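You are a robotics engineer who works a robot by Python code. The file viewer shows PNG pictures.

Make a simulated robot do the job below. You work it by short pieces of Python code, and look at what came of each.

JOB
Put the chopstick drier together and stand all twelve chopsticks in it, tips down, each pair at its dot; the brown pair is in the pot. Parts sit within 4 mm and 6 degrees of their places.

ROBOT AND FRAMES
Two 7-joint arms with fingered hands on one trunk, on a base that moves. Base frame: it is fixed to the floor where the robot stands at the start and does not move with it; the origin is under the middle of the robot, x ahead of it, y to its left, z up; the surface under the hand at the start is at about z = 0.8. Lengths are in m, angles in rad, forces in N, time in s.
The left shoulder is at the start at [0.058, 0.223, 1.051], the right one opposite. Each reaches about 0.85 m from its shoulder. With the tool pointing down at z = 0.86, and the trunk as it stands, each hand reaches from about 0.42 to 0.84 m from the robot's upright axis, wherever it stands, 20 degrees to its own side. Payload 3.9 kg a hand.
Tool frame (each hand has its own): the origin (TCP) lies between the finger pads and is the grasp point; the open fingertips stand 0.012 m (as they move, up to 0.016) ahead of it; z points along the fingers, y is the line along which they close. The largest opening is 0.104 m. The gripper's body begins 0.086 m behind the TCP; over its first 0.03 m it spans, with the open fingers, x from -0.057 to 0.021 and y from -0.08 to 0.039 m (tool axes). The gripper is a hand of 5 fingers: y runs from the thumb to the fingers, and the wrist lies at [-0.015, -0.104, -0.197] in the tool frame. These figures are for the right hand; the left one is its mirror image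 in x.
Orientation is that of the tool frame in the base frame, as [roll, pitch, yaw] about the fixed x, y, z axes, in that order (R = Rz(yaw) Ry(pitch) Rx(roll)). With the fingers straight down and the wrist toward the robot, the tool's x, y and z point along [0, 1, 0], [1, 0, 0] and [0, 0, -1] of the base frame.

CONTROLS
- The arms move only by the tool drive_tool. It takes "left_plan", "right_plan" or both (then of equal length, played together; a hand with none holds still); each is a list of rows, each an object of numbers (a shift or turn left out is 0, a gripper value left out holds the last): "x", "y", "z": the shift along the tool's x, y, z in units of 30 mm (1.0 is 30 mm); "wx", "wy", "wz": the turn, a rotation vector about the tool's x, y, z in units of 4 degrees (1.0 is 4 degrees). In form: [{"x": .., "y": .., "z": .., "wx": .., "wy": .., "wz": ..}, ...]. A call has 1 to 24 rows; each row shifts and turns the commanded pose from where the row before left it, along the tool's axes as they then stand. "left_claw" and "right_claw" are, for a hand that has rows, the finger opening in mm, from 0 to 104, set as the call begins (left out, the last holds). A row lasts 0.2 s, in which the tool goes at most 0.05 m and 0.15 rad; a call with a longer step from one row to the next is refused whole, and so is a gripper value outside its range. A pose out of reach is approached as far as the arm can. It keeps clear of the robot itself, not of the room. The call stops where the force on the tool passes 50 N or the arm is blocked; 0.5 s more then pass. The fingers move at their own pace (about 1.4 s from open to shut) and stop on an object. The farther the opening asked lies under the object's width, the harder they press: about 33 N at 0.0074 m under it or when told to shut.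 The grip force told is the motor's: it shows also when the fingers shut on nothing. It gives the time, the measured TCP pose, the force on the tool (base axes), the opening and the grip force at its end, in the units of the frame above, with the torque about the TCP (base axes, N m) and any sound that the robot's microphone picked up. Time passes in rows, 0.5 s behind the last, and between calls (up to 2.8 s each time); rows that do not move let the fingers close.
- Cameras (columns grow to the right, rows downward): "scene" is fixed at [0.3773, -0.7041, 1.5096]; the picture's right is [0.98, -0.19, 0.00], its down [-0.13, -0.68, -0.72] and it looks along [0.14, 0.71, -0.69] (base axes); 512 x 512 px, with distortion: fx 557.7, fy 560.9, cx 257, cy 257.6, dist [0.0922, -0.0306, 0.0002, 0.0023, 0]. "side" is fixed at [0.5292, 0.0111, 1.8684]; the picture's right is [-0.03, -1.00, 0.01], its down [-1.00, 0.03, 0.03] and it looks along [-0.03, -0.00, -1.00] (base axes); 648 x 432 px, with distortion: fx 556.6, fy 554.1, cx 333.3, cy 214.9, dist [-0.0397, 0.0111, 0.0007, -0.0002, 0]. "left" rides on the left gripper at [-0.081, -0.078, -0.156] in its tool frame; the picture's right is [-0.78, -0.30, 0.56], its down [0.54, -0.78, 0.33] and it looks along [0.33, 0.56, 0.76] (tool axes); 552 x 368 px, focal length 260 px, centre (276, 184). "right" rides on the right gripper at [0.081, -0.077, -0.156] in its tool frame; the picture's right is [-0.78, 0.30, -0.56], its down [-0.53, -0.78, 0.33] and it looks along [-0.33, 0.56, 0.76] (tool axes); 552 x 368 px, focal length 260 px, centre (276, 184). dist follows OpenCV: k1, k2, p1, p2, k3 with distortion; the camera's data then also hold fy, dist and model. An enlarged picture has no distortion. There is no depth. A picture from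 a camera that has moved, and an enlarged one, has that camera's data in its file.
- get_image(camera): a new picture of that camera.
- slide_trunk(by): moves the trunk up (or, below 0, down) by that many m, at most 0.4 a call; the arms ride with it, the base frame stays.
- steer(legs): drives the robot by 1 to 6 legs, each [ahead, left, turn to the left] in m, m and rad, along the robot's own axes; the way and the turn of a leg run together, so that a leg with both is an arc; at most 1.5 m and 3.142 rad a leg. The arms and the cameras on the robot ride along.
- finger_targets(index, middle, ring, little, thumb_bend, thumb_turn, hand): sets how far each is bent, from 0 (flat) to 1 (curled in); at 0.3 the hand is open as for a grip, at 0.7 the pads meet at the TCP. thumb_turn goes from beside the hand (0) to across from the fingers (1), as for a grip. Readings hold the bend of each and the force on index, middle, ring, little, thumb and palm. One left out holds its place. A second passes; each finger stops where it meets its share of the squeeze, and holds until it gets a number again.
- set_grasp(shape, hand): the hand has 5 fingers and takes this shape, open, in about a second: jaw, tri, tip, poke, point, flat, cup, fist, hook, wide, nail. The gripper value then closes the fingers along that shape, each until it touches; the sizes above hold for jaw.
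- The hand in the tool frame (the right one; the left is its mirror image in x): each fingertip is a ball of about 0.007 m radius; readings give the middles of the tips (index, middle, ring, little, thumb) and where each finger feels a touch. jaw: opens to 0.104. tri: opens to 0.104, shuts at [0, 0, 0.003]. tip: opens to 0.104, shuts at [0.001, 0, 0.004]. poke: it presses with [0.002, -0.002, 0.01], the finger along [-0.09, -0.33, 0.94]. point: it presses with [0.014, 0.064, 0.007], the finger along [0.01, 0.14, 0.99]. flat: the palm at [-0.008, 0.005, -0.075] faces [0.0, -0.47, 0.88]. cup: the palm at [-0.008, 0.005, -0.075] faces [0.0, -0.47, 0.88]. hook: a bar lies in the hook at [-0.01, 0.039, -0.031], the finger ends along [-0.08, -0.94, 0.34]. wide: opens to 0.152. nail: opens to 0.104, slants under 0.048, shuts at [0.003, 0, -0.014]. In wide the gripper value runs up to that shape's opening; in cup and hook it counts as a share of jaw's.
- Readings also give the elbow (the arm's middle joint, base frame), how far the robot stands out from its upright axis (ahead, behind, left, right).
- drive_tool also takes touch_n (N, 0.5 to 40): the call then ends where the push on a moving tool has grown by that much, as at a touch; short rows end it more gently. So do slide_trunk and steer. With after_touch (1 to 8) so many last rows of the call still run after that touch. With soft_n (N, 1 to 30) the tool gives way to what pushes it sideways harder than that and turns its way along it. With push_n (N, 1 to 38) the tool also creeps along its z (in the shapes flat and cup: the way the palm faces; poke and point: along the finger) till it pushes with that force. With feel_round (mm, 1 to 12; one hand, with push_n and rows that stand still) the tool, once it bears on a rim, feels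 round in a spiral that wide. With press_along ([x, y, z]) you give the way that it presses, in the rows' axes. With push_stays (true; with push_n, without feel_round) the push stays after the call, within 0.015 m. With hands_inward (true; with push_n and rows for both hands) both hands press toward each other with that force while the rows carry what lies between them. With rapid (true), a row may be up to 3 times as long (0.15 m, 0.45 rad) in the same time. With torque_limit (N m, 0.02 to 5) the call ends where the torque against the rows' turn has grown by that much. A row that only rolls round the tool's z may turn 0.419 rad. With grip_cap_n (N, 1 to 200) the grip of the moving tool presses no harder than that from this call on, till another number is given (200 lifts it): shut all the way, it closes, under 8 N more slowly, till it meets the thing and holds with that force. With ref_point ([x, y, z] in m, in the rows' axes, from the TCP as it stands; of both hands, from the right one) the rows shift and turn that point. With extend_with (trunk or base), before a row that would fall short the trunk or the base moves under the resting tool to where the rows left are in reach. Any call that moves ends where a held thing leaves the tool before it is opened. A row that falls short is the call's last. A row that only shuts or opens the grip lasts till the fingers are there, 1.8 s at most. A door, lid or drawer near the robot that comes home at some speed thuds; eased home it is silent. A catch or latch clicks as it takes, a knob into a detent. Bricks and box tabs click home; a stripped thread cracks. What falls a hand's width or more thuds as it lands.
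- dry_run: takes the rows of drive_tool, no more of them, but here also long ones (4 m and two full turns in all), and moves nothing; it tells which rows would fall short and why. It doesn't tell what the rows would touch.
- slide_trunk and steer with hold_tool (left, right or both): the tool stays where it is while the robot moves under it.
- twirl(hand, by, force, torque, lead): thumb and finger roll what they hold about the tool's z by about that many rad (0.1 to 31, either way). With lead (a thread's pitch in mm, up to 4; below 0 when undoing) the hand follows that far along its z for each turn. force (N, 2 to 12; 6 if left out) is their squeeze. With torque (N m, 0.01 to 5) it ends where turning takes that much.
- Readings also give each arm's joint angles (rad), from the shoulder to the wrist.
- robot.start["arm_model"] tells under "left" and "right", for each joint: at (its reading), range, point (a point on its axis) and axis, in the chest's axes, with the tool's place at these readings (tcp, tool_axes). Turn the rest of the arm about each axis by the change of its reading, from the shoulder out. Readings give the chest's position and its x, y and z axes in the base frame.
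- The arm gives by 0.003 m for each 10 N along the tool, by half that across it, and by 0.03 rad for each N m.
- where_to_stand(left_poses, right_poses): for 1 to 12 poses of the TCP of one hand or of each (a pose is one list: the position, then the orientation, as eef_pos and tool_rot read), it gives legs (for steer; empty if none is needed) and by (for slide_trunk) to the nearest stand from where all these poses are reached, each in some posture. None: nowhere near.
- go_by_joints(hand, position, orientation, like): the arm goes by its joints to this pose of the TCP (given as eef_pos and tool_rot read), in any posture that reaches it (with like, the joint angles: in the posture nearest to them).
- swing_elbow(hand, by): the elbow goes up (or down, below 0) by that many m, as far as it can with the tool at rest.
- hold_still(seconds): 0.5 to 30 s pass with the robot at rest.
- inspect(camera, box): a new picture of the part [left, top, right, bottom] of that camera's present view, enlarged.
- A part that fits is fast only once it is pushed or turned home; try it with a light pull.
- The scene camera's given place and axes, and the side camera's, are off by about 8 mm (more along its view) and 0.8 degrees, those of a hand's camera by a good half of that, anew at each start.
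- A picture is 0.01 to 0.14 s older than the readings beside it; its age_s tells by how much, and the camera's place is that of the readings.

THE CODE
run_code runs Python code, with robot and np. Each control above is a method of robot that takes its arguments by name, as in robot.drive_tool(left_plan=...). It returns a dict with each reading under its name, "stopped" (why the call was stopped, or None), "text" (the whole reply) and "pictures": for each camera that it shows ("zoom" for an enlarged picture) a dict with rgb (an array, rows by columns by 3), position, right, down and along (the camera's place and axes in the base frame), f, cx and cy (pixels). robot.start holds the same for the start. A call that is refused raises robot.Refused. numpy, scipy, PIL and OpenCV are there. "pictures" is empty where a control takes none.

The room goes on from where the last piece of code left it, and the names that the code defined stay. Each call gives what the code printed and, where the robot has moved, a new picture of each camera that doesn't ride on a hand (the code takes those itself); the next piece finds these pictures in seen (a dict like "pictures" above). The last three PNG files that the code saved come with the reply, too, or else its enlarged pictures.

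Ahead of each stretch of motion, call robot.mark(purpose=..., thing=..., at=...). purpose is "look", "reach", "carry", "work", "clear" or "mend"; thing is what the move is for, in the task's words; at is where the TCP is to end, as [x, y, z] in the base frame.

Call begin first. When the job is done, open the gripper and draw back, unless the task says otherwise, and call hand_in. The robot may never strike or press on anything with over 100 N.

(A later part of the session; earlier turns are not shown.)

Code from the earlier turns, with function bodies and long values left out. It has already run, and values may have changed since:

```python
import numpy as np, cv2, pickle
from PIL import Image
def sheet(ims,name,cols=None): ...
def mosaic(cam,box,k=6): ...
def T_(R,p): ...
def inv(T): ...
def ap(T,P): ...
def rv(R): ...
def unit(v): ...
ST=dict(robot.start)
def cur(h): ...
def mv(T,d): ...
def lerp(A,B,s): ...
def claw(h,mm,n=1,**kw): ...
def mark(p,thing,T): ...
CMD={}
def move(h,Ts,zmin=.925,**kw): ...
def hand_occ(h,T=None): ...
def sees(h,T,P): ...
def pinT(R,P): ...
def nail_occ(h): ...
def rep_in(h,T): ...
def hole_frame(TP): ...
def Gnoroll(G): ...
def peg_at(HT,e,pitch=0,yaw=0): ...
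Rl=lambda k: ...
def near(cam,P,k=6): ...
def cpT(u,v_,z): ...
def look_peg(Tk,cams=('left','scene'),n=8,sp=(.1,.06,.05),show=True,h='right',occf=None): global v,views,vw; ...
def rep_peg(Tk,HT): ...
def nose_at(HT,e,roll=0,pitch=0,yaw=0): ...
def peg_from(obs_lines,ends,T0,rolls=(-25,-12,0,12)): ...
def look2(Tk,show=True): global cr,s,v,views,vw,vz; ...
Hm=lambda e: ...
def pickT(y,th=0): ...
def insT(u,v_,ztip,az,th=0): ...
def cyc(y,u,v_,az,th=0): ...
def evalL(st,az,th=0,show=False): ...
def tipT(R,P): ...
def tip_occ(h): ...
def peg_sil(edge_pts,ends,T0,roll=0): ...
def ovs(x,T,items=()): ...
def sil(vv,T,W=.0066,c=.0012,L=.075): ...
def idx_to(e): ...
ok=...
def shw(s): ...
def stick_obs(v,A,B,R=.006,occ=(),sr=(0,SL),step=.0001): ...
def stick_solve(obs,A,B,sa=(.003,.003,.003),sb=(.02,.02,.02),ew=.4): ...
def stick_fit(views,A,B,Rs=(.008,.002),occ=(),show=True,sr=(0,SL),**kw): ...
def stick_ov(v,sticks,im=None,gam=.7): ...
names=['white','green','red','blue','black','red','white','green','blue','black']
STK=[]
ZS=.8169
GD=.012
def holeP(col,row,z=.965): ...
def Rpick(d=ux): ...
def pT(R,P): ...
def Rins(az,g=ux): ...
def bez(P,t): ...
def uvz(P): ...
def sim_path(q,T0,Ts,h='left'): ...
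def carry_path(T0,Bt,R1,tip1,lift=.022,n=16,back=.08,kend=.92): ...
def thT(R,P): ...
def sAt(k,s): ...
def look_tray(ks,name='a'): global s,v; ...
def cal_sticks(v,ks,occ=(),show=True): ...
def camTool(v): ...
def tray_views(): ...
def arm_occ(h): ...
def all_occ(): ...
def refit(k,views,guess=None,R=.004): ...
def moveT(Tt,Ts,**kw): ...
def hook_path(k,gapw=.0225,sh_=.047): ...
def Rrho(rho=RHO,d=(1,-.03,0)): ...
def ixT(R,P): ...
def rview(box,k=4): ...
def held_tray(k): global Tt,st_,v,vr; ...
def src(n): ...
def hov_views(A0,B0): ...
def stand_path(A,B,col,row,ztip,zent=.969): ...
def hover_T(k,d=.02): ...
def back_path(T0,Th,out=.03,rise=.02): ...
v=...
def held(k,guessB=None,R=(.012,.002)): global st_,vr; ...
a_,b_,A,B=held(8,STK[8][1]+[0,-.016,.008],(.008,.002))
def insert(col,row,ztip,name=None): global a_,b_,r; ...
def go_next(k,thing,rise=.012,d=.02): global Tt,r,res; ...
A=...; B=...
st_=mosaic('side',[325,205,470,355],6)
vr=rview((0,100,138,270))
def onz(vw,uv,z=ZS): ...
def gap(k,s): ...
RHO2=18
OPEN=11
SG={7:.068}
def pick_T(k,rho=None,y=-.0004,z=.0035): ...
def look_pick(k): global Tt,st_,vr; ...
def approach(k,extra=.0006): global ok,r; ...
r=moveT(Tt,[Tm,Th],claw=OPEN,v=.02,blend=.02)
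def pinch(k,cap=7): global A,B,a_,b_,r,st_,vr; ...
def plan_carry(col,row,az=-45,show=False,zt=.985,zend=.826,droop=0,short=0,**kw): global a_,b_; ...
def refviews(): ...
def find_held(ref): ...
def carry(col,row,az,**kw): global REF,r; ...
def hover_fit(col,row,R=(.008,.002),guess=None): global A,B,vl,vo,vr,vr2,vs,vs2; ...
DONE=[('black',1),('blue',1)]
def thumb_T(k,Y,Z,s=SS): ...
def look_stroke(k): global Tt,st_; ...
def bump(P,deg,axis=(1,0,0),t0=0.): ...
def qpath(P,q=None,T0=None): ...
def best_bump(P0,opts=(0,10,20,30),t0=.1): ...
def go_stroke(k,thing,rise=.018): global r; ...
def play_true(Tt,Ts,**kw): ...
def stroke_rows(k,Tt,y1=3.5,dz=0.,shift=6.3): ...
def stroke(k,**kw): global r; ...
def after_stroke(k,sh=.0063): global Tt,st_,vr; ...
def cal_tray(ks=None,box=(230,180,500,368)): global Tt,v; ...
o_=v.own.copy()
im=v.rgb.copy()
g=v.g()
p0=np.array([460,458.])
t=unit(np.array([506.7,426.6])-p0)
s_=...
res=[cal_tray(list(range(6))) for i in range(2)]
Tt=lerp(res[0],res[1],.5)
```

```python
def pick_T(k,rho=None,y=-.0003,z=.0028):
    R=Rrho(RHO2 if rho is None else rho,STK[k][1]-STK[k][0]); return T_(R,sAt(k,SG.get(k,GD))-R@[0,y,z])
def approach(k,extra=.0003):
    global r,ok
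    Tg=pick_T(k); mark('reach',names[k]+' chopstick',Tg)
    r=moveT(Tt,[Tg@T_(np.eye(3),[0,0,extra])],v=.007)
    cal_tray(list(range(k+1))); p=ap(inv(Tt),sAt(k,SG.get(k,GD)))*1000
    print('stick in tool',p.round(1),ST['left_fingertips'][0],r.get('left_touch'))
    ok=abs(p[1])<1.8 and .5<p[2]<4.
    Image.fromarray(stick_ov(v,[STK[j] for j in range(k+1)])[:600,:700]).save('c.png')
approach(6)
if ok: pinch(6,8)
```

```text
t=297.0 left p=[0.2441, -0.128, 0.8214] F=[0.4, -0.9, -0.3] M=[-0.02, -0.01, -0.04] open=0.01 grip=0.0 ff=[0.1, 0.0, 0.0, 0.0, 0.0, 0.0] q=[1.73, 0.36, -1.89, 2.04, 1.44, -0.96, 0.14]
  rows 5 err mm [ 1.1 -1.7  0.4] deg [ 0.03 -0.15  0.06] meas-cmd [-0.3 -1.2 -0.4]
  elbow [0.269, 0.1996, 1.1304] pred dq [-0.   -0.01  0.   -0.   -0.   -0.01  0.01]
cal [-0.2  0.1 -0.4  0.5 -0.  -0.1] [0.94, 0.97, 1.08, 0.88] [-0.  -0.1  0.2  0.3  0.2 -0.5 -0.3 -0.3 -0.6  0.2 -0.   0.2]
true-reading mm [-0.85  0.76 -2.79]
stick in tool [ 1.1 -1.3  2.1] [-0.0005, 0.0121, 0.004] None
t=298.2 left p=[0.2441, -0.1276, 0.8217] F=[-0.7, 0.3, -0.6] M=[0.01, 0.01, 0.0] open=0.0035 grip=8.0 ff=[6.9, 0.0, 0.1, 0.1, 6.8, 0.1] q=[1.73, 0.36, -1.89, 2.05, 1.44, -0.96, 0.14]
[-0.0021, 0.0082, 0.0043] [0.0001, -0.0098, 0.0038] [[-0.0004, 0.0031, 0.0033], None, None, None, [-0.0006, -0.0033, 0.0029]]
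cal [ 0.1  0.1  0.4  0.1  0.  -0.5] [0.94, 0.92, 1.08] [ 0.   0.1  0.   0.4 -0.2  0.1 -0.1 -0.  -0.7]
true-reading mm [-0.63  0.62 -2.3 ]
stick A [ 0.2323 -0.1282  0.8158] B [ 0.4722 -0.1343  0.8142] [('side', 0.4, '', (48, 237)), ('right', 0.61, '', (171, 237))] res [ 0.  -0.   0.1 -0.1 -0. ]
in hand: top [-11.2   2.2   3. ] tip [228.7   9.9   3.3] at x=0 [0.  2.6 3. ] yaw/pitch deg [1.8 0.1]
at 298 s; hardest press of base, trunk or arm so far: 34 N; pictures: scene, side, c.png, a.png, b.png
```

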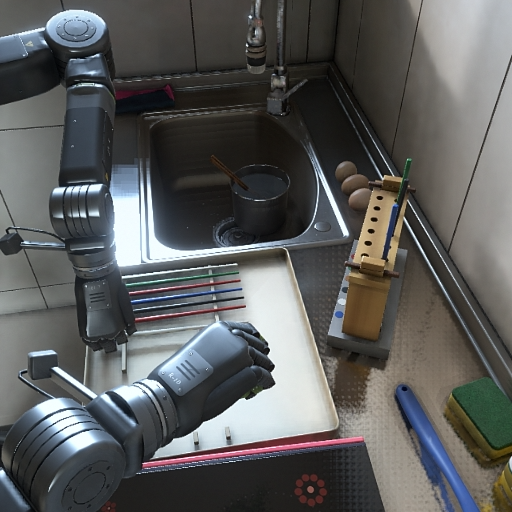

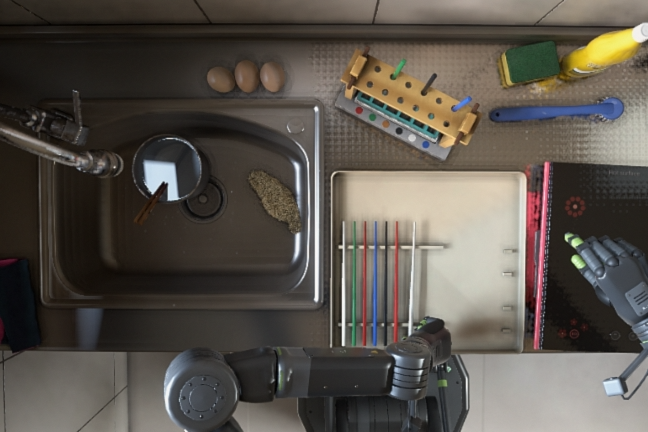

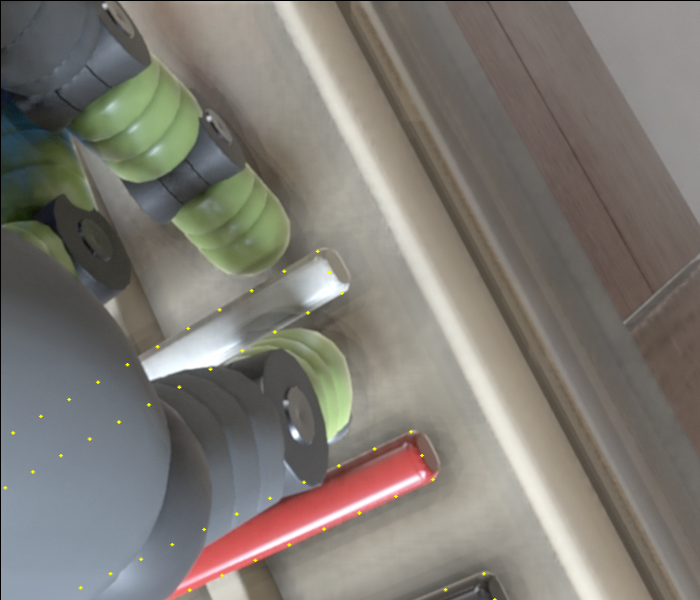

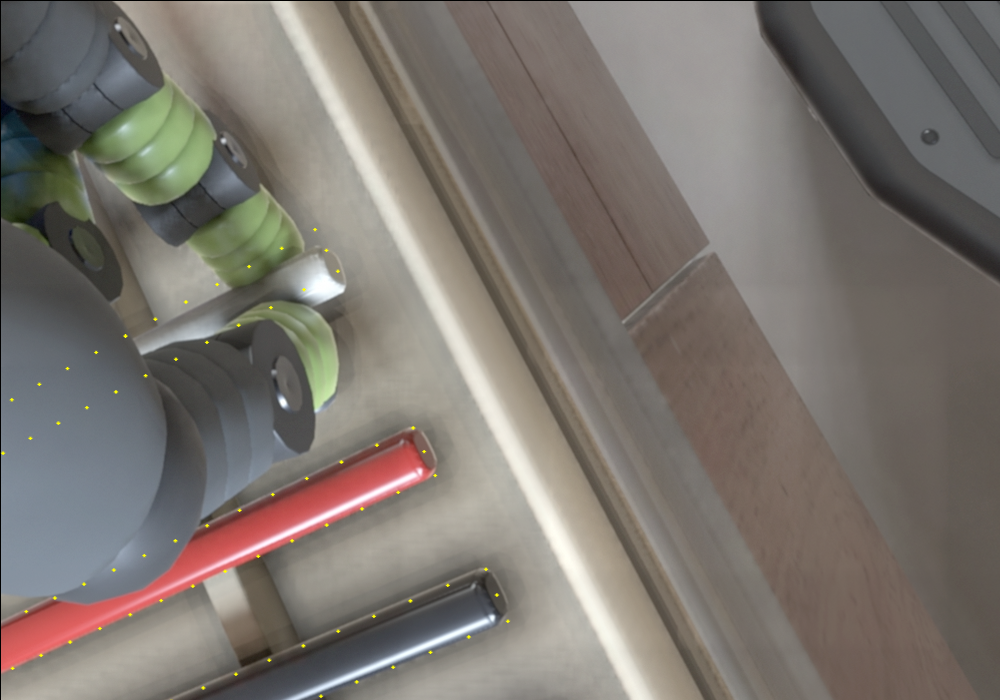

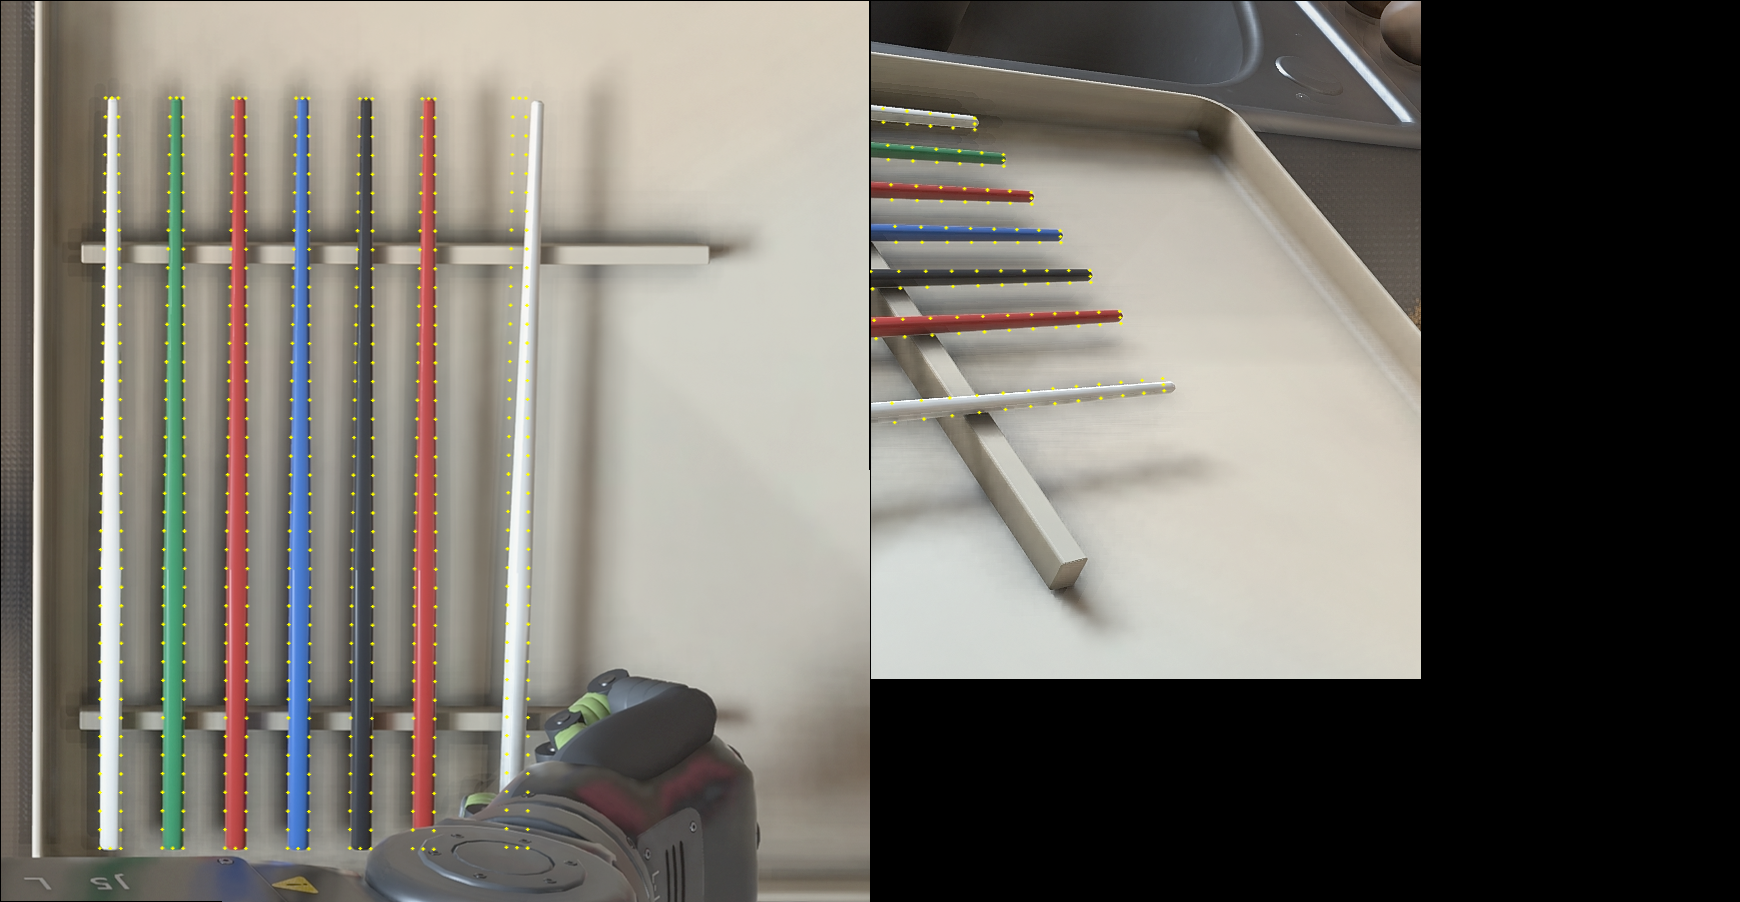

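```python
def pinch(k,cap=8):
    global r,a_,b_,A,B,st_,vr
    r=claw('left',0,grip_cap_n=cap); print(ST['left_fingertips'][0],ST['left_fingertips'][4],r.get('left_touch'))
    cal_tray(list(range(k)) or [0]); held_fit(k)
def held_fit(k):
    global a_,b_,A,B
    a_,b_,A,B=held(k,STK[k][1]+[0,-.012,.001],(.011,.002))
    S_=[STK[j] for j in range(k)]+[(A,B)]
    Image.fromarray(stick_ov(v,S_)[:600,:700]).save('b.png'); sheet([stick_ov(st_,S_),stick_ov(vr,S_)],'c')
held_fit(6)
for az in (-38,-42,-46): plan_carry('white',1,az,az==-42,zend=.845,droop=5,short=.005)
```

```text
stick A [ 0.2314 -0.1254  0.819 ] B [ 0.471  -0.1395  0.8186] [('side', 0.84, 'B', (51, 237)), ('right', 0.84, 'B', (170, 237))] res [ 0.  -0.  -0.  -0.1  0.1 -0.  -0. ]
in hand: top [-12.1  -1.4   0.8] tip [227.4  13.5  -2.5] at x=0 [ 0.  -0.7  0.6] yaw/pitch deg [ 3.6 -0.8]
az -38 margin,elbow,err (np.float64(0.22), np.float64(1.016), np.float64(0.0003)) [ 1.33  0.07 -1.11  1.17 -0.2  -0.99  2.78]
az -42 margin,elbow,err (np.float64(0.25), np.float64(1.016), np.float64(0.0003)) [ 1.33  0.11 -1.11  1.19 -0.15 -0.91  2.75]
[ 0.244 -0.128  0.844] [ 0.471 -0.133  0.824] [[ 0.114 -0.18   0.824]]
[ 0.248 -0.132  0.868] [ 0.473 -0.108  0.841] [[ 0.092 -0.19   0.841]]
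[ 0.258 -0.136  0.896] [ 0.477 -0.085  0.858] [[ 0.07  -0.198  0.858]]
[ 0.275 -0.14   0.927] [ 0.484 -0.064  0.874] [[ 0.048 -0.202  0.874]]
[ 0.298 -0.143  0.959] [ 0.492 -0.047  0.889] [[ 0.029 -0.202  0.889]]
[ 0.326 -0.146  0.993] [ 0.503 -0.034  0.904] [[ 0.012 -0.199  0.904]]
[ 0.358 -0.149  1.027] [ 0.516 -0.026  0.918] [[-0.001 -0.192  0.918]]
[ 0.393 -0.152  1.061] [ 0.53  -0.024  0.931] [[-0.01  -0.181  0.931]]
[ 0.43  -0.155  1.093] [ 0.545 -0.028  0.943] [[-0.013 -0.166  0.943]]
[ 0.469 -0.159  1.123] [ 0.56  -0.038  0.954] [[-0.012 -0.147  0.954]]
[ 0.507 -0.163  1.15 ] [ 0.577 -0.053  0.963] [[-0.006 -0.125  0.963]]
[ 0.543 -0.167  1.173] [ 0.593 -0.073  0.971] [[ 0.004 -0.101  0.971]]
[ 0.578 -0.168  1.191] [ 0.61  -0.096  0.978] [[ 0.016 -0.075  0.978]]
[ 0.609 -0.167  1.205] [ 0.626 -0.119  0.982] [[ 0.028 -0.05   0.982]]
[ 0.636 -0.16   1.212] [ 0.642 -0.14   0.985] [[ 0.039 -0.026  0.985]]
[ 0.657 -0.152  1.214] [ 0.657 -0.153  0.986] [[ 0.043 -0.007  0.986]]
[ 0.671 -0.159  1.213] [ 0.671 -0.159  0.985] [[0.042 0.008 0.985]]
az -46 margin,elbow,err (np.float64(0.28), np.float64(1.017), np.float64(0.0003)) [ 1.33  0.15 -1.11  1.2  -0.1  -0.83  2.72]
at 298 s; hardest press of base, trunk or arm so far: 34 N; pictures: b.png, c.png
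```

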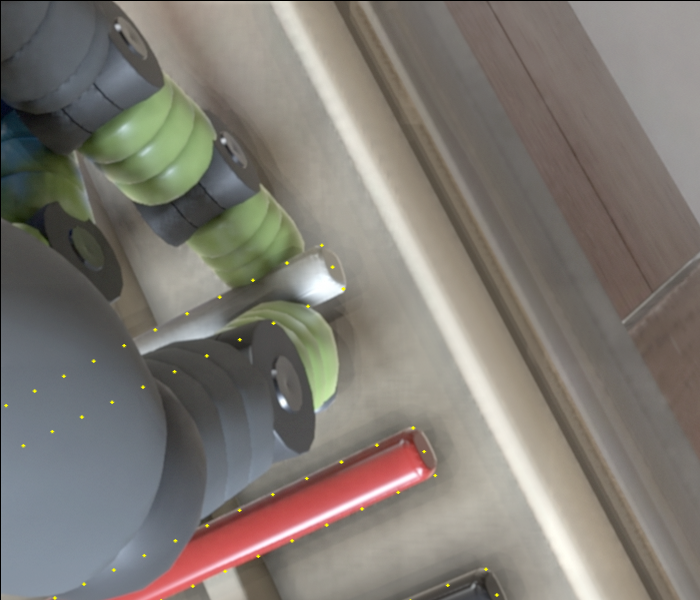

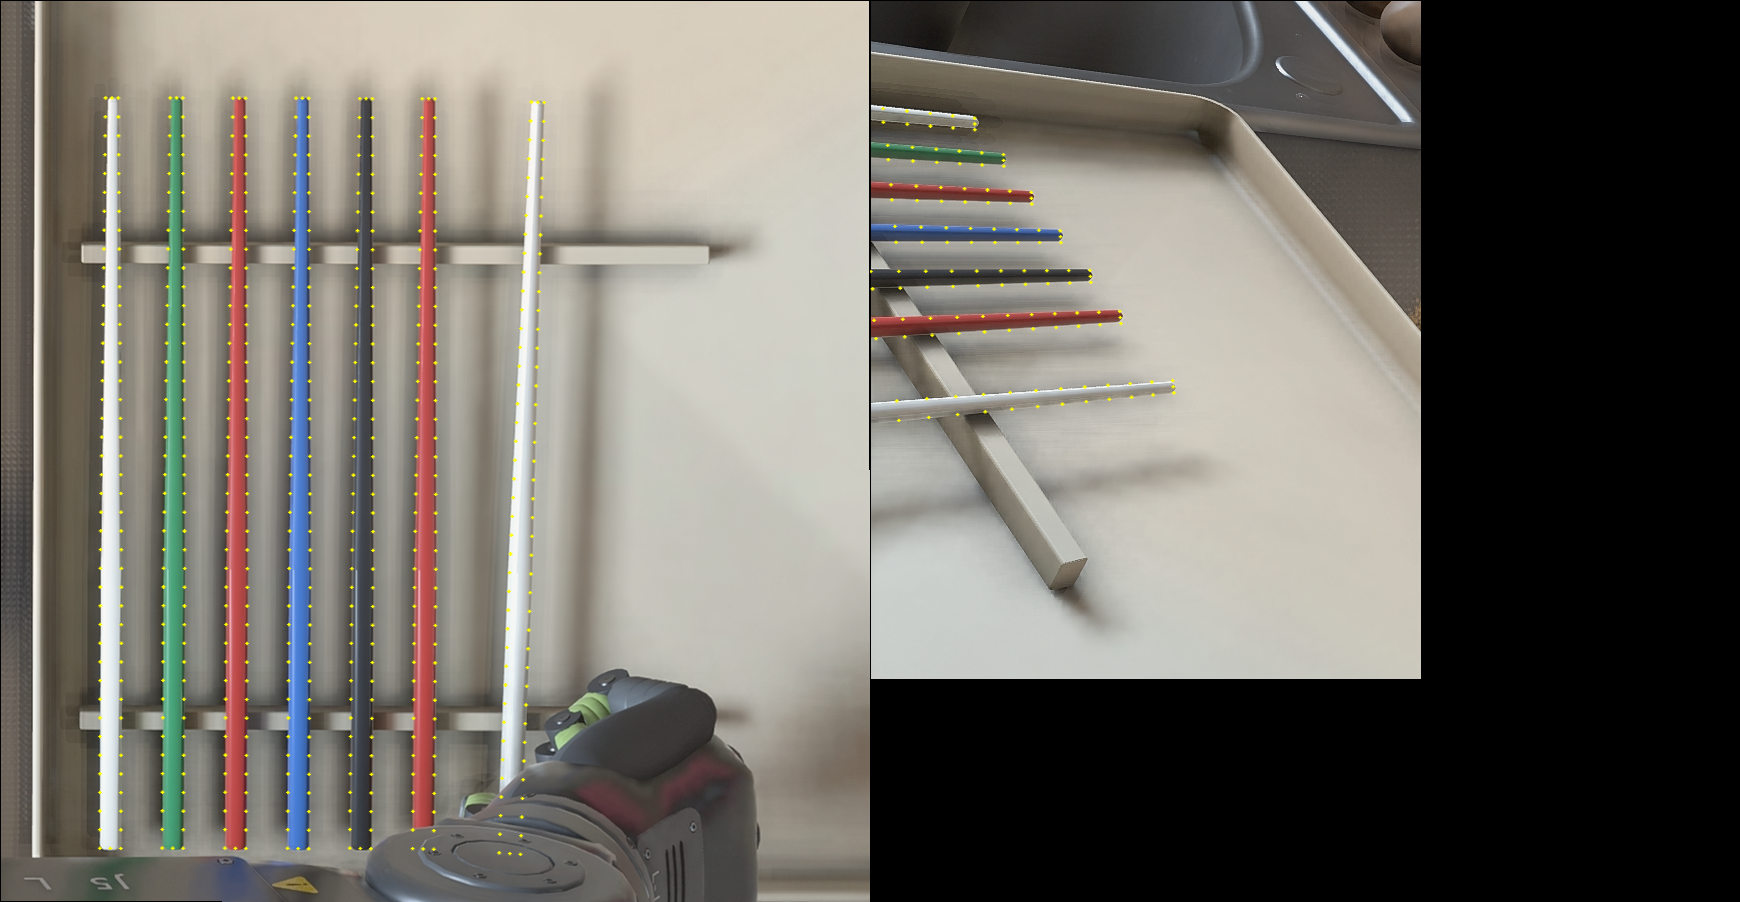

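```python
carry('white',1,-44,zend=.845,droop=5,short=.005,lift=.03)
```

```text
az -44 margin,elbow,err (np.float64(0.26), np.float64(1.018), np.float64(0.0003)) [ 1.34  0.13 -1.12  1.2  -0.12 -0.87  2.75]
t=304.3 left p=[0.6691, -0.1601, 1.2122] F=[0.1, 0.6, 0.8] M=[0.0, -0.01, 0.0] open=0.0036 grip=7.9 ff=[6.7, 0.0, 0.0, 0.0, 6.8, 0.1] q=[1.58, 0.12, -1.06, 1.18, 0.16, -0.99, 2.54]
  rows 25 err mm [-1.6 -1.6 -0.7] deg [0.24 0.02 0.03] meas-cmd [-1.6 -1.6 -0.7]
  elbow [0.2855, 0.1239, 1.1004] pred dq [ 0.    0.01 -0.01  0.01  0.   -0.01  0.01]
found pitch,yaw [56.   4.   1.4]
stick A [ 0.6732 -0.161   1.2244] B [ 0.6609 -0.1695  0.9849] [('scene', 0.98, 'B', (147, 237)), ('scene', 0.99, '', (30, 170)), ('right', 0.98, 'B', (186, 237)), ('right', 0.9, '', (18, 230))] res [ 0.   0.2  0.   0.  -0.5  0.  -0.  -0.   0.  -0.  -0. ]
stick A [ 0.673  -0.1615  1.2246] B [ 0.661  -0.1693  0.985 ] [('scene', 0.98, 'B', (147, 237)), ('scene', 0.99, '', (30, 171)), ('right', 0.98, 'B', (186, 237)), ('right', 0.9, '', (20, 230)), ('side', 0.78, 'A', (2, 113))] res [ 0.   0.3  0.1 -0.  -0.5  0.  -0.   0.   0.2 -0.  -0.2  0.1 -0.3  0. ]
tip uvz [[ 55.7   4.4 984.9]] [[ 55.5   4.5 985. ]] top [[  42.9   11.2 1224.6]] hole [[ 42.2  13.3 965. ]] rcal [0.2 0.4 0.1 0.1 0.4 0.7]
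in hand [-12.7   0.9   2.8] [226.8   1.2  18. ] [0.1 3.6]
at 304 s; hardest press of base, trunk or arm so far: 34 N; pictures: scene, side, a.png
```

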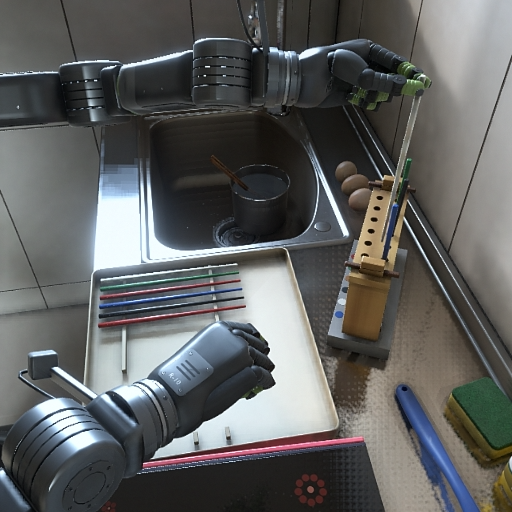

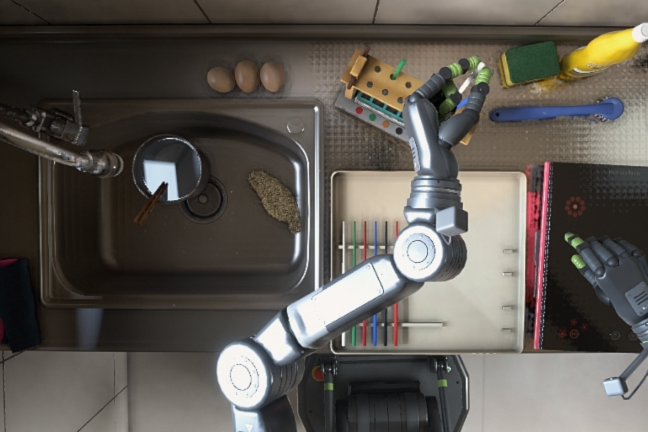

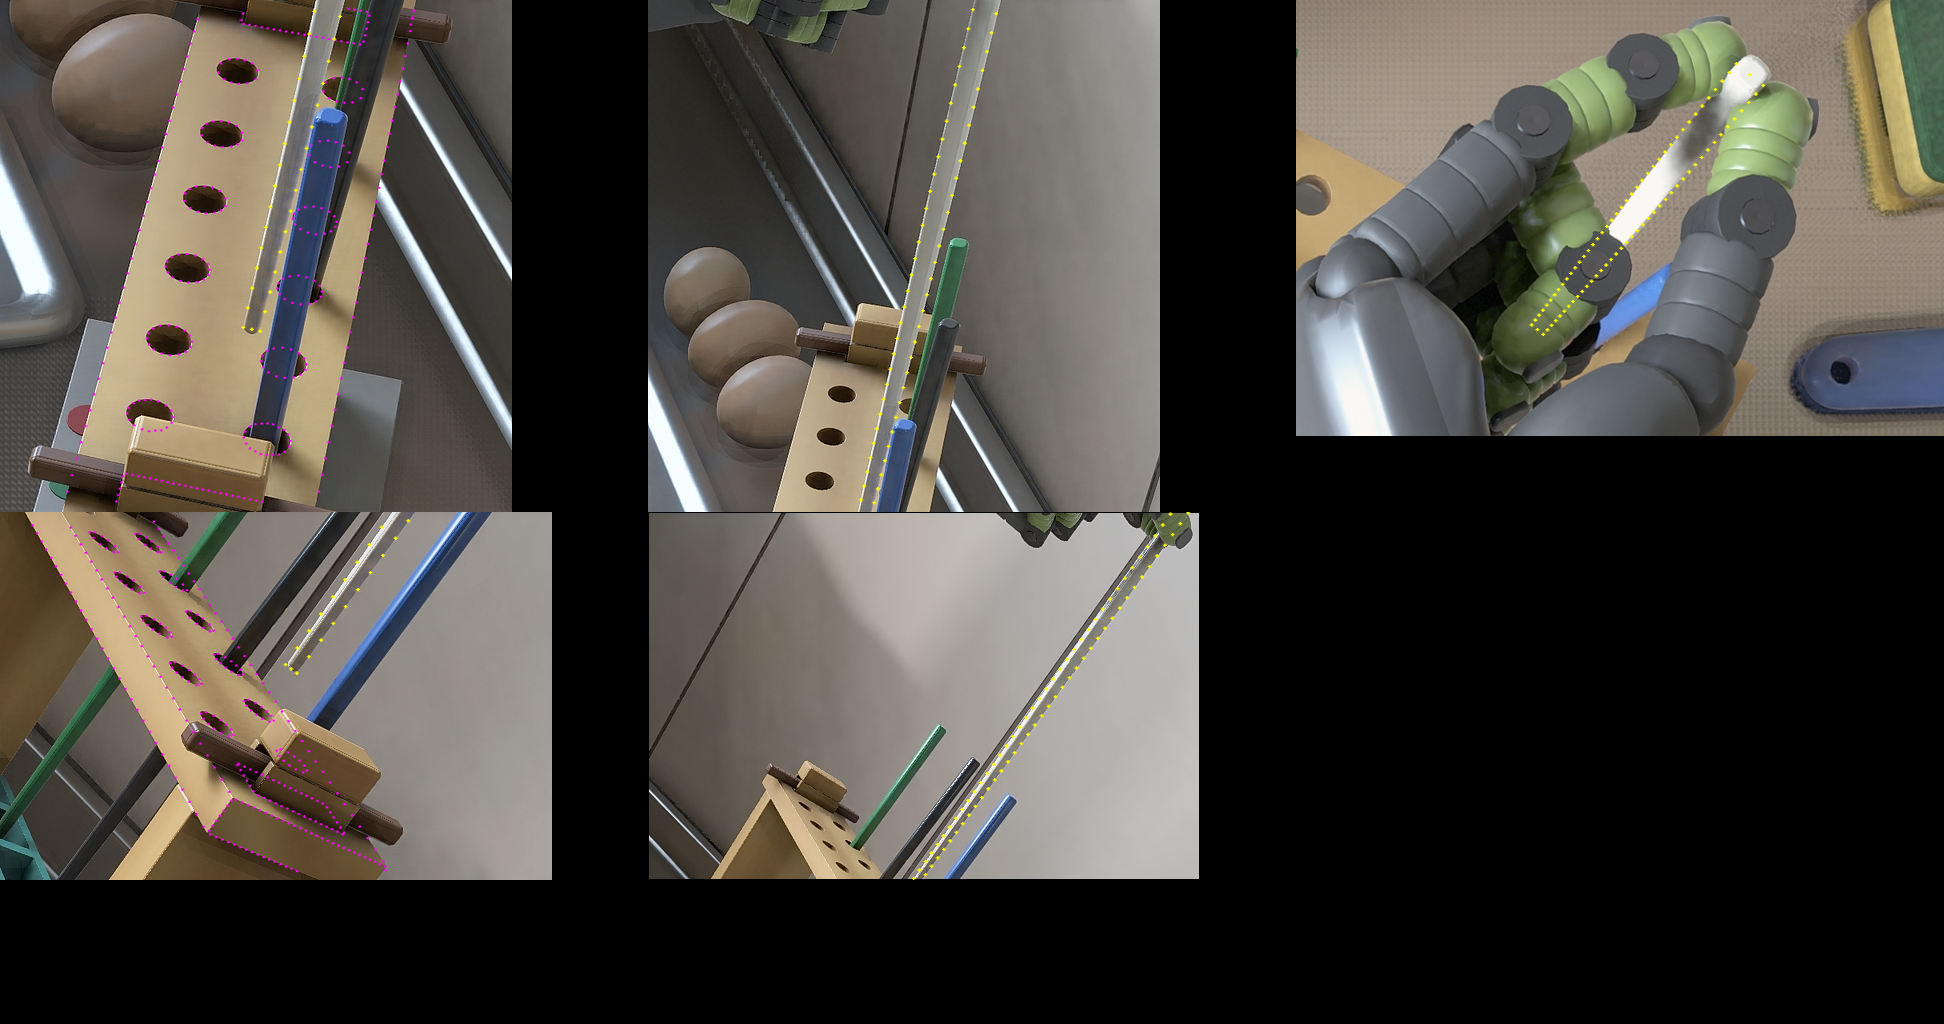

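```python
insert('white',1,.843)
```

```text
turn deg 3.3 shift mm [14.1  7.5]
(np.float64(0.24), np.float64(1.016), np.float64(0.0006))
t=310.6 left p=[0.6726, -0.1622, 1.0697] F=[0.0, 0.9, -1.2] M=[0.02, 0.01, -0.01] open=0.0036 grip=8.5 ff=[7.1, 0.0, 0.0, 0.1, 7.2, 0.1] q=[1.32, 0.14, -1.12, 1.21, -0.19, -0.86, 2.75]
  rows 15 err mm [-0.1 -1.5 -0.8] deg [0.   0.03 0.14] meas-cmd [-1.8 -2.5 -1.5]
  elbow [0.266, 0.1301, 1.0112] pred dq [-0.01 -0.01  0.02 -0.   -0.01  0.   -0.02]
[[43.7, 15.1, 1082.2], [43.5, 12.6, 842.2]]
at 311 s; hardest press of base, trunk or arm so far: 34 N; pictures: scene, side, a.png
```

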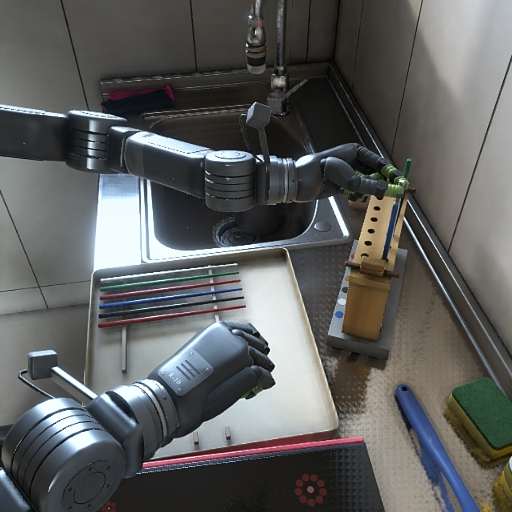

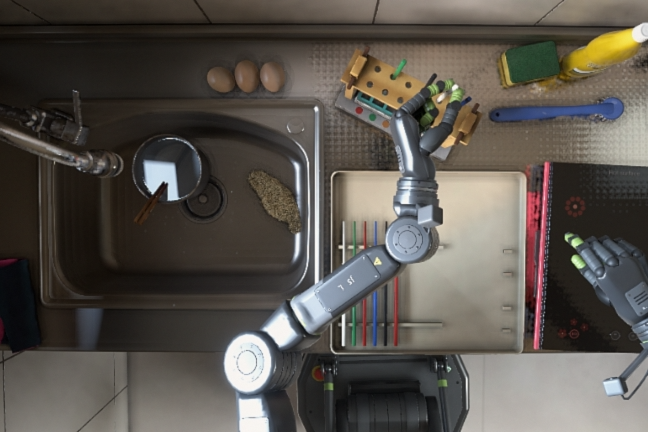

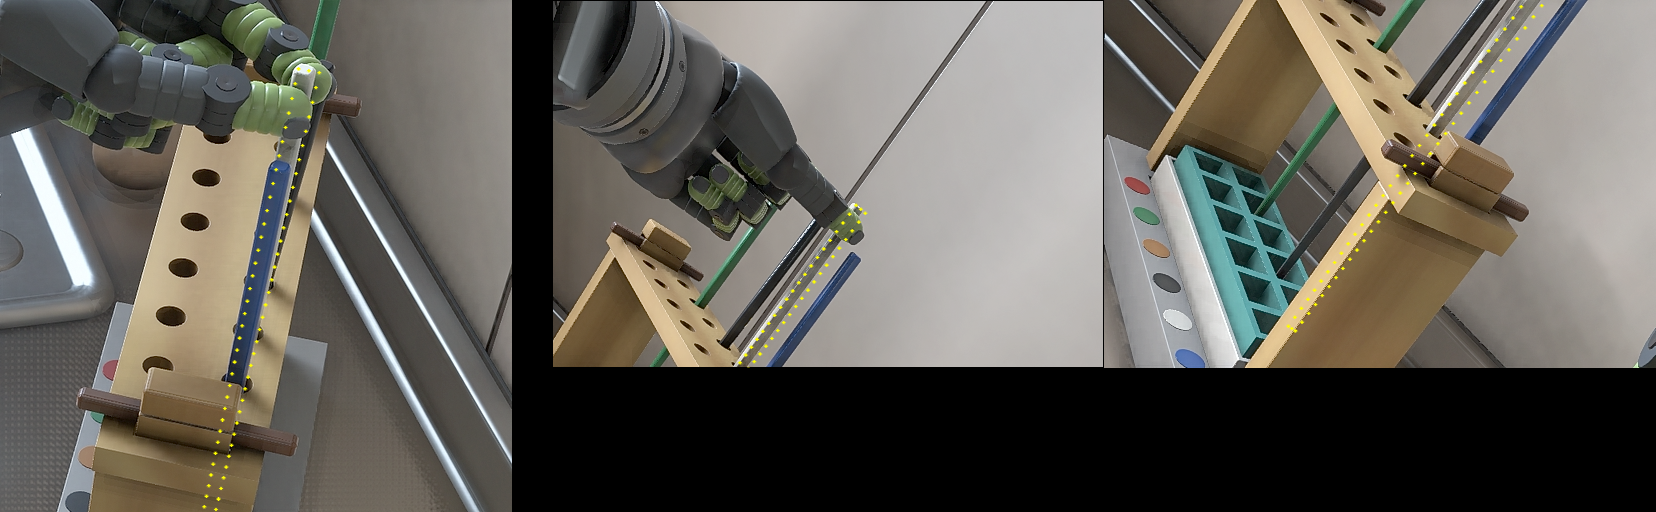

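```python
DONE.append(('white',1))
go_stroke(5,'white chopstick',rise=.01)
```

```text
Traceback (most recent call last):
  File "code203", line 2, in <module>
    go_stroke(5,'white chopstick',rise=.01)
    ~~~~~~~~~^^^^^^^^^^^^^^^^^^^^^^^^^^^^^^
  File "code193", line 9, in go_stroke
    Th=mv(thumb_T(k,-9.3,25),[.0,-.001,.002]); P=best_bump(back_path(cur('left'),Th,rise=rise),(0,10,20))
                                                 ~~~~~~~~~^^^^^^^^^^^^^^^^^^^^^^^^^^^^^^^^^^^^^^^^^^^^^^^
  File "code193", line 6, in best_bump
    c.sort(key=lambda x:x[0]); t,b,P,o=c[0]; print('bump',b,'margin',o[:,7].min(),'elbow',o[:,8].min(),'q5',o[:,5].max().round(2),o[-1,:7].round(2)); return P
                                       ~^^^
IndexError: list index out of range
at 311 s; hardest press of base, trunk or arm so far: 34 N; pictures: none, as the robot has not moved
```

```python
Th=mv(thumb_T(5,-9.3,25),[.0,-.001,.002]); P0=back_path(cur('left'),Th,rise=.01)
print(np.degrees(np.linalg.norm(rv(cur('left')[:3,:3].T@Th[:3,:3]))))
for b in (0,10,20,30,40):
    o=qpath(bump(P0,b,(0,1,0),.1)); print(b,'margin',o[:,7].min(),'elbow',o[:,8].min(),'err',o[:,9].max(),'q5 max',o[:,5].max().round(2),'travel',abs(np.diff(o[:,:7],axis=0)).sum().round(2),o[-1,:7].round(2))
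print(qpath(bump(P0,20,(0,1,0),.1)).round(2))
```

```text
161.66369514663702
0 margin 0.0 elbow 1.01 err 0.0055 q5 max 0.38 travel 9.0 [ 2.35 -0.01 -2.57  1.94 -0.39  0.31  2.29]
10 margin 0.0 elbow 1.01 err 0.0071 q5 max 0.32 travel 10.57 [ 2.35 -0.01 -2.57  1.94 -0.39  0.31  2.29]
20 margin 0.25 elbow 1.01 err 0.0004 q5 max -0.39 travel 9.83 [ 2.06  0.29 -2.2   1.94  1.87 -0.66 -0.2 ]
30 margin 0.25 elbow 1.01 err 0.0004 q5 max -0.59 travel 9.3 [ 2.01  0.33 -2.14  1.94  1.82 -0.71 -0.17]
40 margin 0.25 elbow 1.01 err 0.0005 q5 max -0.66 travel 9.56 [ 2.    0.33 -2.13  1.94  1.8  -0.73 -0.16]
[[ 1.3   0.23 -1.11  1.38 -0.14 -0.94  2.71  0.25  1.01  0.  ]
 [ 1.36  0.4  -1.19  1.49  0.03 -0.76  2.53  0.29  1.01  0.  ]
 [ 1.52  0.54 -1.36  1.58  0.32 -0.64  2.26  0.47  1.03  0.  ]
 [ 1.72  0.62 -1.57  1.65  0.61 -0.55  1.96  0.74  1.08  0.  ]
 [ 1.91  0.66 -1.76  1.74  0.84 -0.5   1.67  0.77  1.13  0.  ]
 [ 2.06  0.66 -1.92  1.83  1.   -0.46  1.4   0.65  1.18  0.  ]
 [ 2.17  0.64 -2.04  1.93  1.12 -0.44  1.16  0.53  1.21  0.  ]
 [ 2.25  0.6  -2.13  2.01  1.23 -0.41  0.92  0.43  1.24  0.  ]
 [ 2.31  0.53 -2.21  2.07  1.37 -0.39  0.67  0.36  1.26  0.  ]
 [ 2.3   0.46 -2.23  2.09  1.56 -0.41  0.36  0.33  1.28  0.  ]
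 [ 2.24  0.39 -2.2   2.07  1.72 -0.51  0.08  0.33  1.27  0.  ]
 [ 2.16  0.29 -2.18  2.    1.83 -0.65 -0.14  0.36  1.26  0.  ]
 [ 2.06  0.29 -2.2   1.94  1.87 -0.66 -0.2   0.37  1.23  0.  ]]
at 311 s; hardest press of base, trunk or arm so far: 34 N; pictures: none, as the robot has not moved
```

```python
def best_bump(P0,opts=(10,20,30,40),t0=.1,xo=(-15,0,15),show=False):
    c=[]
    for b in opts:
      for bx in xo:
        P=bump(bump(P0,b,(0,1,0),t0),bx,(1,0,0),t0); o=qpath(P); tr=abs(np.diff(o[:,:7],axis=0)).sum()
        good=o[:,7].min()>.15 and o[:,8].min()>.92 and o[:,9].max()<.002 and o[:,5].max()<-.4
        if show: print(b,bx,good,round(tr,2),o[-1,:7].round(2))
        if good: c.append((tr+2*abs(o[-1,0]-1.65)+.01*abs(bx)+.01*b,b,bx,P,o))
    c.sort(key=lambda x:x[0]); t,b,bx,P,o=c[0]; print('bump',b,bx,'margin',o[:,7].min(),'elbow',o[:,8].min(),'q5',o[:,5].max().round(2),o[-1,:7].round(2)); return P
def go_stroke(k,thing,rise=.018):
    global r
    Th=mv(thumb_T(k,-9.3,25),[.0,-.001,.002]); P=best_bump(back_path(cur('left'),Th,rise=rise))
    mark('clear',thing,P[0]); claw('left',OPEN)
    mark('reach',names[k]+' chopstick',Th)
    r=move('left',P,blend=.015,zmin=.92)
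    look_stroke(k)
P=best_bump(P0,show=True)
go_stroke(5,'white chopstick',rise=.01)
```

```text
10 -15 False 9.97 [ 2.35 -0.01 -2.57  1.94 -0.39  0.31  2.29]
10 0 False 10.57 [ 2.35 -0.01 -2.57  1.94 -0.39  0.31  2.29]
10 15 False 10.64 [ 2.35 -0.01 -2.57  1.94 -0.39  0.31  2.29]
20 -15 False 11.26 [ 2.35 -0.01 -2.57  1.94 -0.39  0.31  2.29]
20 0 False 9.83 [ 2.06  0.29 -2.2   1.94  1.87 -0.66 -0.2 ]
20 15 False 9.54 [ 1.93  0.37 -2.05  1.94  1.74 -0.81 -0.14]
30 -15 False 12.54 [ 2.35 -0.01 -2.57  1.94 -0.39  0.31  2.29]
30 0 True 9.3 [ 2.01  0.33 -2.14  1.94  1.82 -0.71 -0.17]
30 15 True 9.27 [ 1.9   0.38 -2.02  1.94  1.72 -0.84 -0.13]
40 -15 False 11.28 [ 2.14  0.23 -2.29  1.94  1.99 -0.56 -0.26]
40 0 True 9.56 [ 2.    0.33 -2.13  1.94  1.8  -0.73 -0.16]
40 15 True 9.43 [ 1.9   0.39 -2.01  1.94  1.71 -0.85 -0.13]
bump 30 15 margin 0.25 elbow 1.01 q5 -0.5 [ 1.9   0.38 -2.02  1.94  1.72 -0.84 -0.13]
bump 30 15 margin 0.25 elbow 1.01 q5 -0.5 [ 1.9   0.38 -2.02  1.94  1.72 -0.84 -0.13]
t=312.0 left p=[0.6727, -0.1622, 1.0699] F=[0.6, -0.2, -0.3] M=[0.0, 0.03, 0.01] open=0.0118 grip=0.1 ff=[0.0, 0.0, 0.0, 0.0, 0.1, 0.0] q=[1.32, 0.14, -1.12, 1.21, -0.19, -0.86, 2.75]
t=318.5 left p=[0.2863, -0.1054, 0.8406] F=[-1.0, -0.4, -0.2] M=[-0.01, 0.01, -0.01] open=0.0118 grip=0.1 ff=[0.1, 0.1, 0.0, 0.0, 0.0, 0.0] q=[1.87, 0.4, -1.97, 1.95, 1.68, -0.88, -0.13]
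  rows 28 err mm [-1.6 -0.4 -1.7] deg [ 0.37 -0.07 -0.26] meas-cmd [-1.6 -0.4 -1.7]
  elbow [0.2586, 0.211, 1.1664] pred dq [-0.04  0.02  0.05  0.   -0.03 -0.05  0.  ]
cal [ 0.1  0.6  0.6  0.5 -0.3 -0.9] [0.81, 1.01, 1.07, 1.09, 0.89, 1.1] [ 0.1  0.1 -0.1  0.   0.   0.1 -0.1 -0.1 -0.  -0.1 -0.1 -0.   0.1  0.   0.   0.   0.   0. ]
true-reading mm [-0.61  0.85 -1.43]
cal [ 0.1  0.6  0.6  0.5 -0.3 -0.9] [0.81, 1.02, 1.08, 1.09, 0.89, 1.1] [ 0.1  0.1 -0.1  0.   0.   0.1 -0.1 -0.1 -0.  -0.1 -0.1 -0.   0.1  0.   0.   0.   0.   0. ]
true-reading mm [-0.61  0.85 -1.43]
thumb off target [-2.2 -0.6 15.2] [[-1.8, 12.8, 4.1000000000000005], [0.4, -12.5, 2.5]]
at 319 s; hardest press of base, trunk or arm so far: 34 N; pictures: scene, side, a.png, b.png
```

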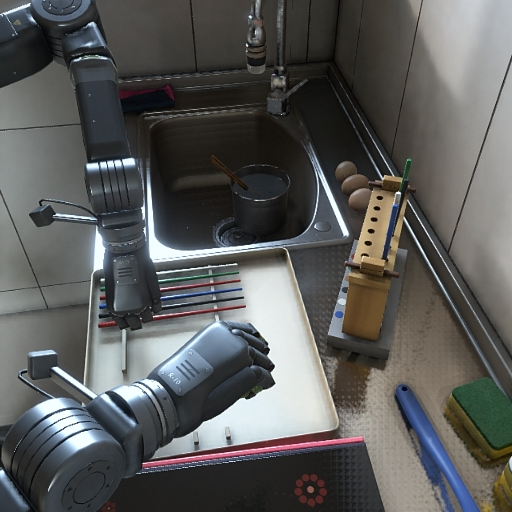

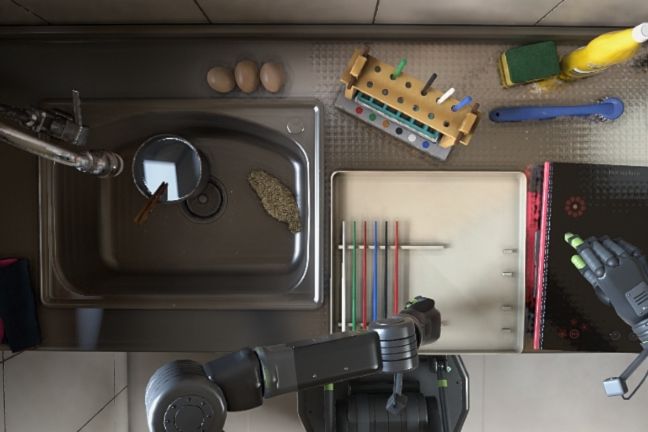

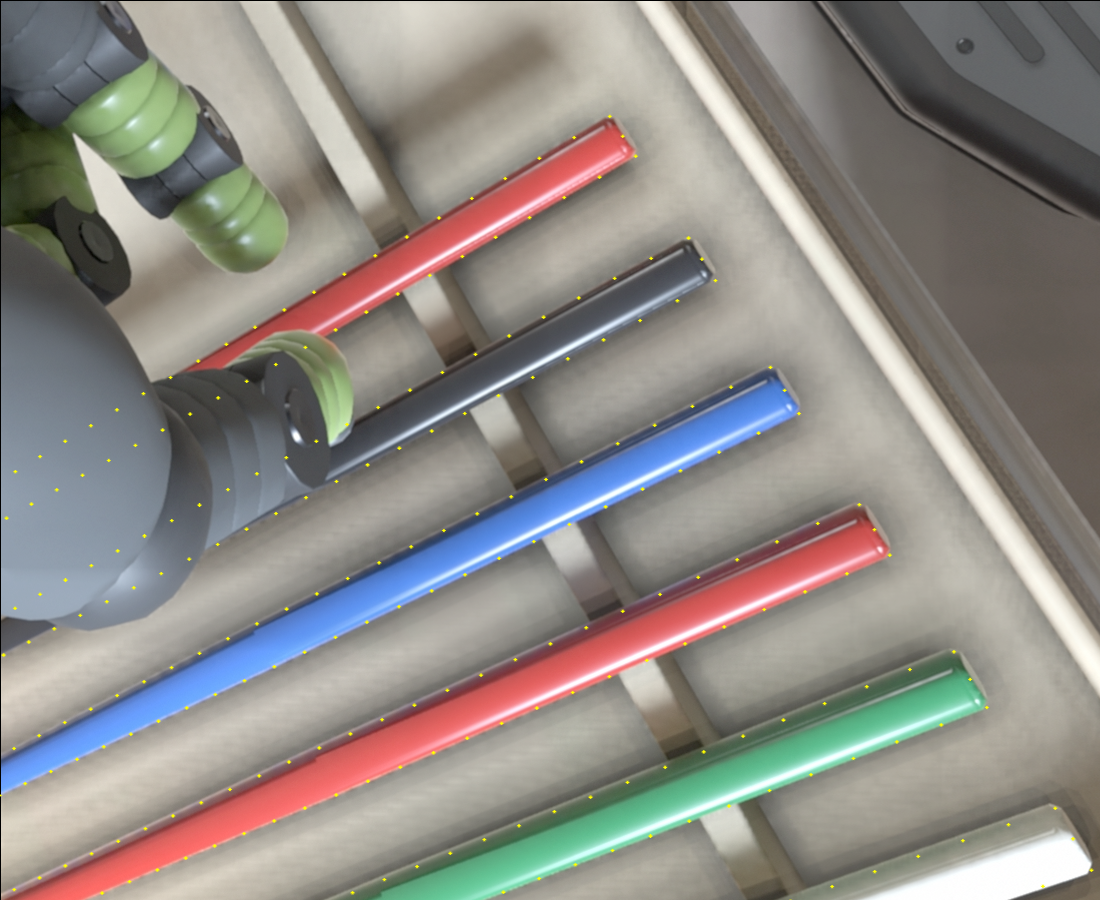

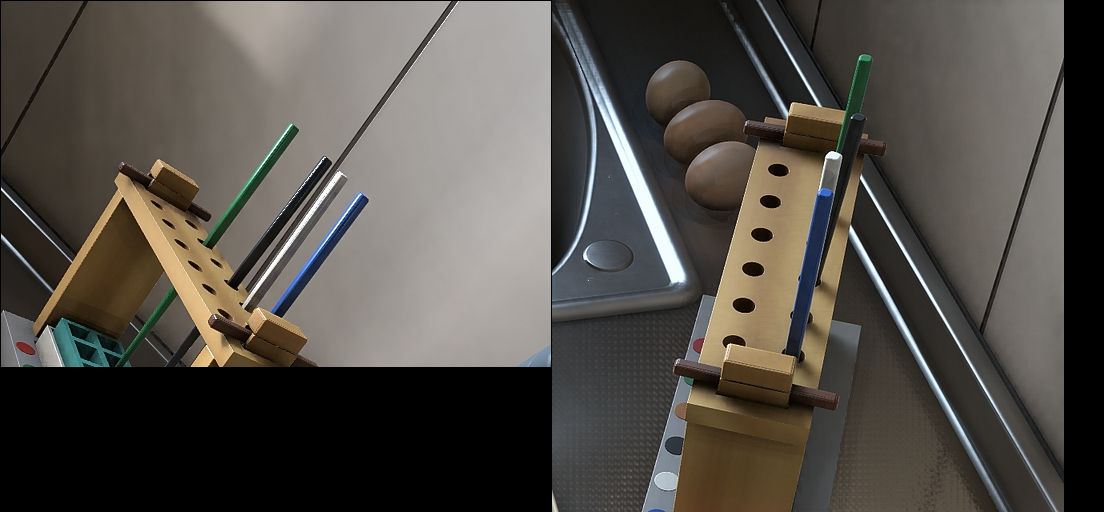

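```python
def after_stroke(k,sh=.007):
    global Tt,st_,vr
    res=[cal_tray(list(range(k)) or [0]) for i in range(2)]; Tt=lerp(res[0],res[1],.5)
    st_=mosaic('side',[325,205,470,355],6); vr=rview((0,100,138,270))
    A0,B0=STK[k]; old=(A0.copy(),B0.copy())
    refit(k,[st_,vr,v],guess=(A0+[0,-sh,0],B0+[0,-.001,0]),R=.008)
    print('moved mm',((STK[k][0]-old[0])*1000).round(1),((STK[k][1]-old[1])*1000).round(1),'gap',round(gap(k,GD)*1000,1) if k else None,'stick in tool',(ap(inv(Tt),sAt(k,GD))*1000).round(1))
    S_=[STK[j] for j in range(k+1)]
    sheet([stick_ov(v,S_)[:800,:900],stick_ov(st_,S_)],'a')
stroke(5)
```

```text
t=322.2 left p=[0.246, -0.1114, 0.8358] F=[-0.1, 0.2, 0.3] M=[0.0, 0.0, 0.03] open=0.0118 grip=0.0 ff=[0.0, 0.0, 0.1, 0.0, 0.1, 0.1] q=[1.86, 0.39, -1.99, 2.07, 1.55, -0.85, 0.06]
cal [ 0.2  0.6  0.4  0.8 -0.5 -0.8] [0.82, 1.02, 1.08, 0.9] [ 0.6  0.7 -0.6 -0.  -0.   0.2 -0.1 -0.1 -0.6  0.   0.   0.2]
true-reading mm [-0.44  1.32 -2.79]
cal [ 0.2  0.7  0.3  1.  -0.6 -0.8] [0.82, 1.02, 1.08, 0.9] [ 0.6  0.7 -0.6 -0.  -0.   0.1 -0.1 -0.1  0.   0.   0.   0.1]
true-reading mm [-0.68  1.34 -2.87]
stick A [ 0.2332 -0.0982  0.817 ] B [ 0.4731 -0.1052  0.8173] [('side', 1.02, 'B', (33, 237)), ('right', 1.05, 'B', (180, 237)), ('left', 1.07, 'A', (2, 12))] res [ 0.   0.1  0.  -0.3  0.   0.  -0.  -0.  -0.   0. ]
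moved mm [ 0.2 -0.1  0.1] [0.2 0.  0.4] gap 13.5 stick in tool [-0.5 -6.  18.7]
at 322 s; hardest press of base, trunk or arm so far: 34 N; pictures: scene, side, a.png
```

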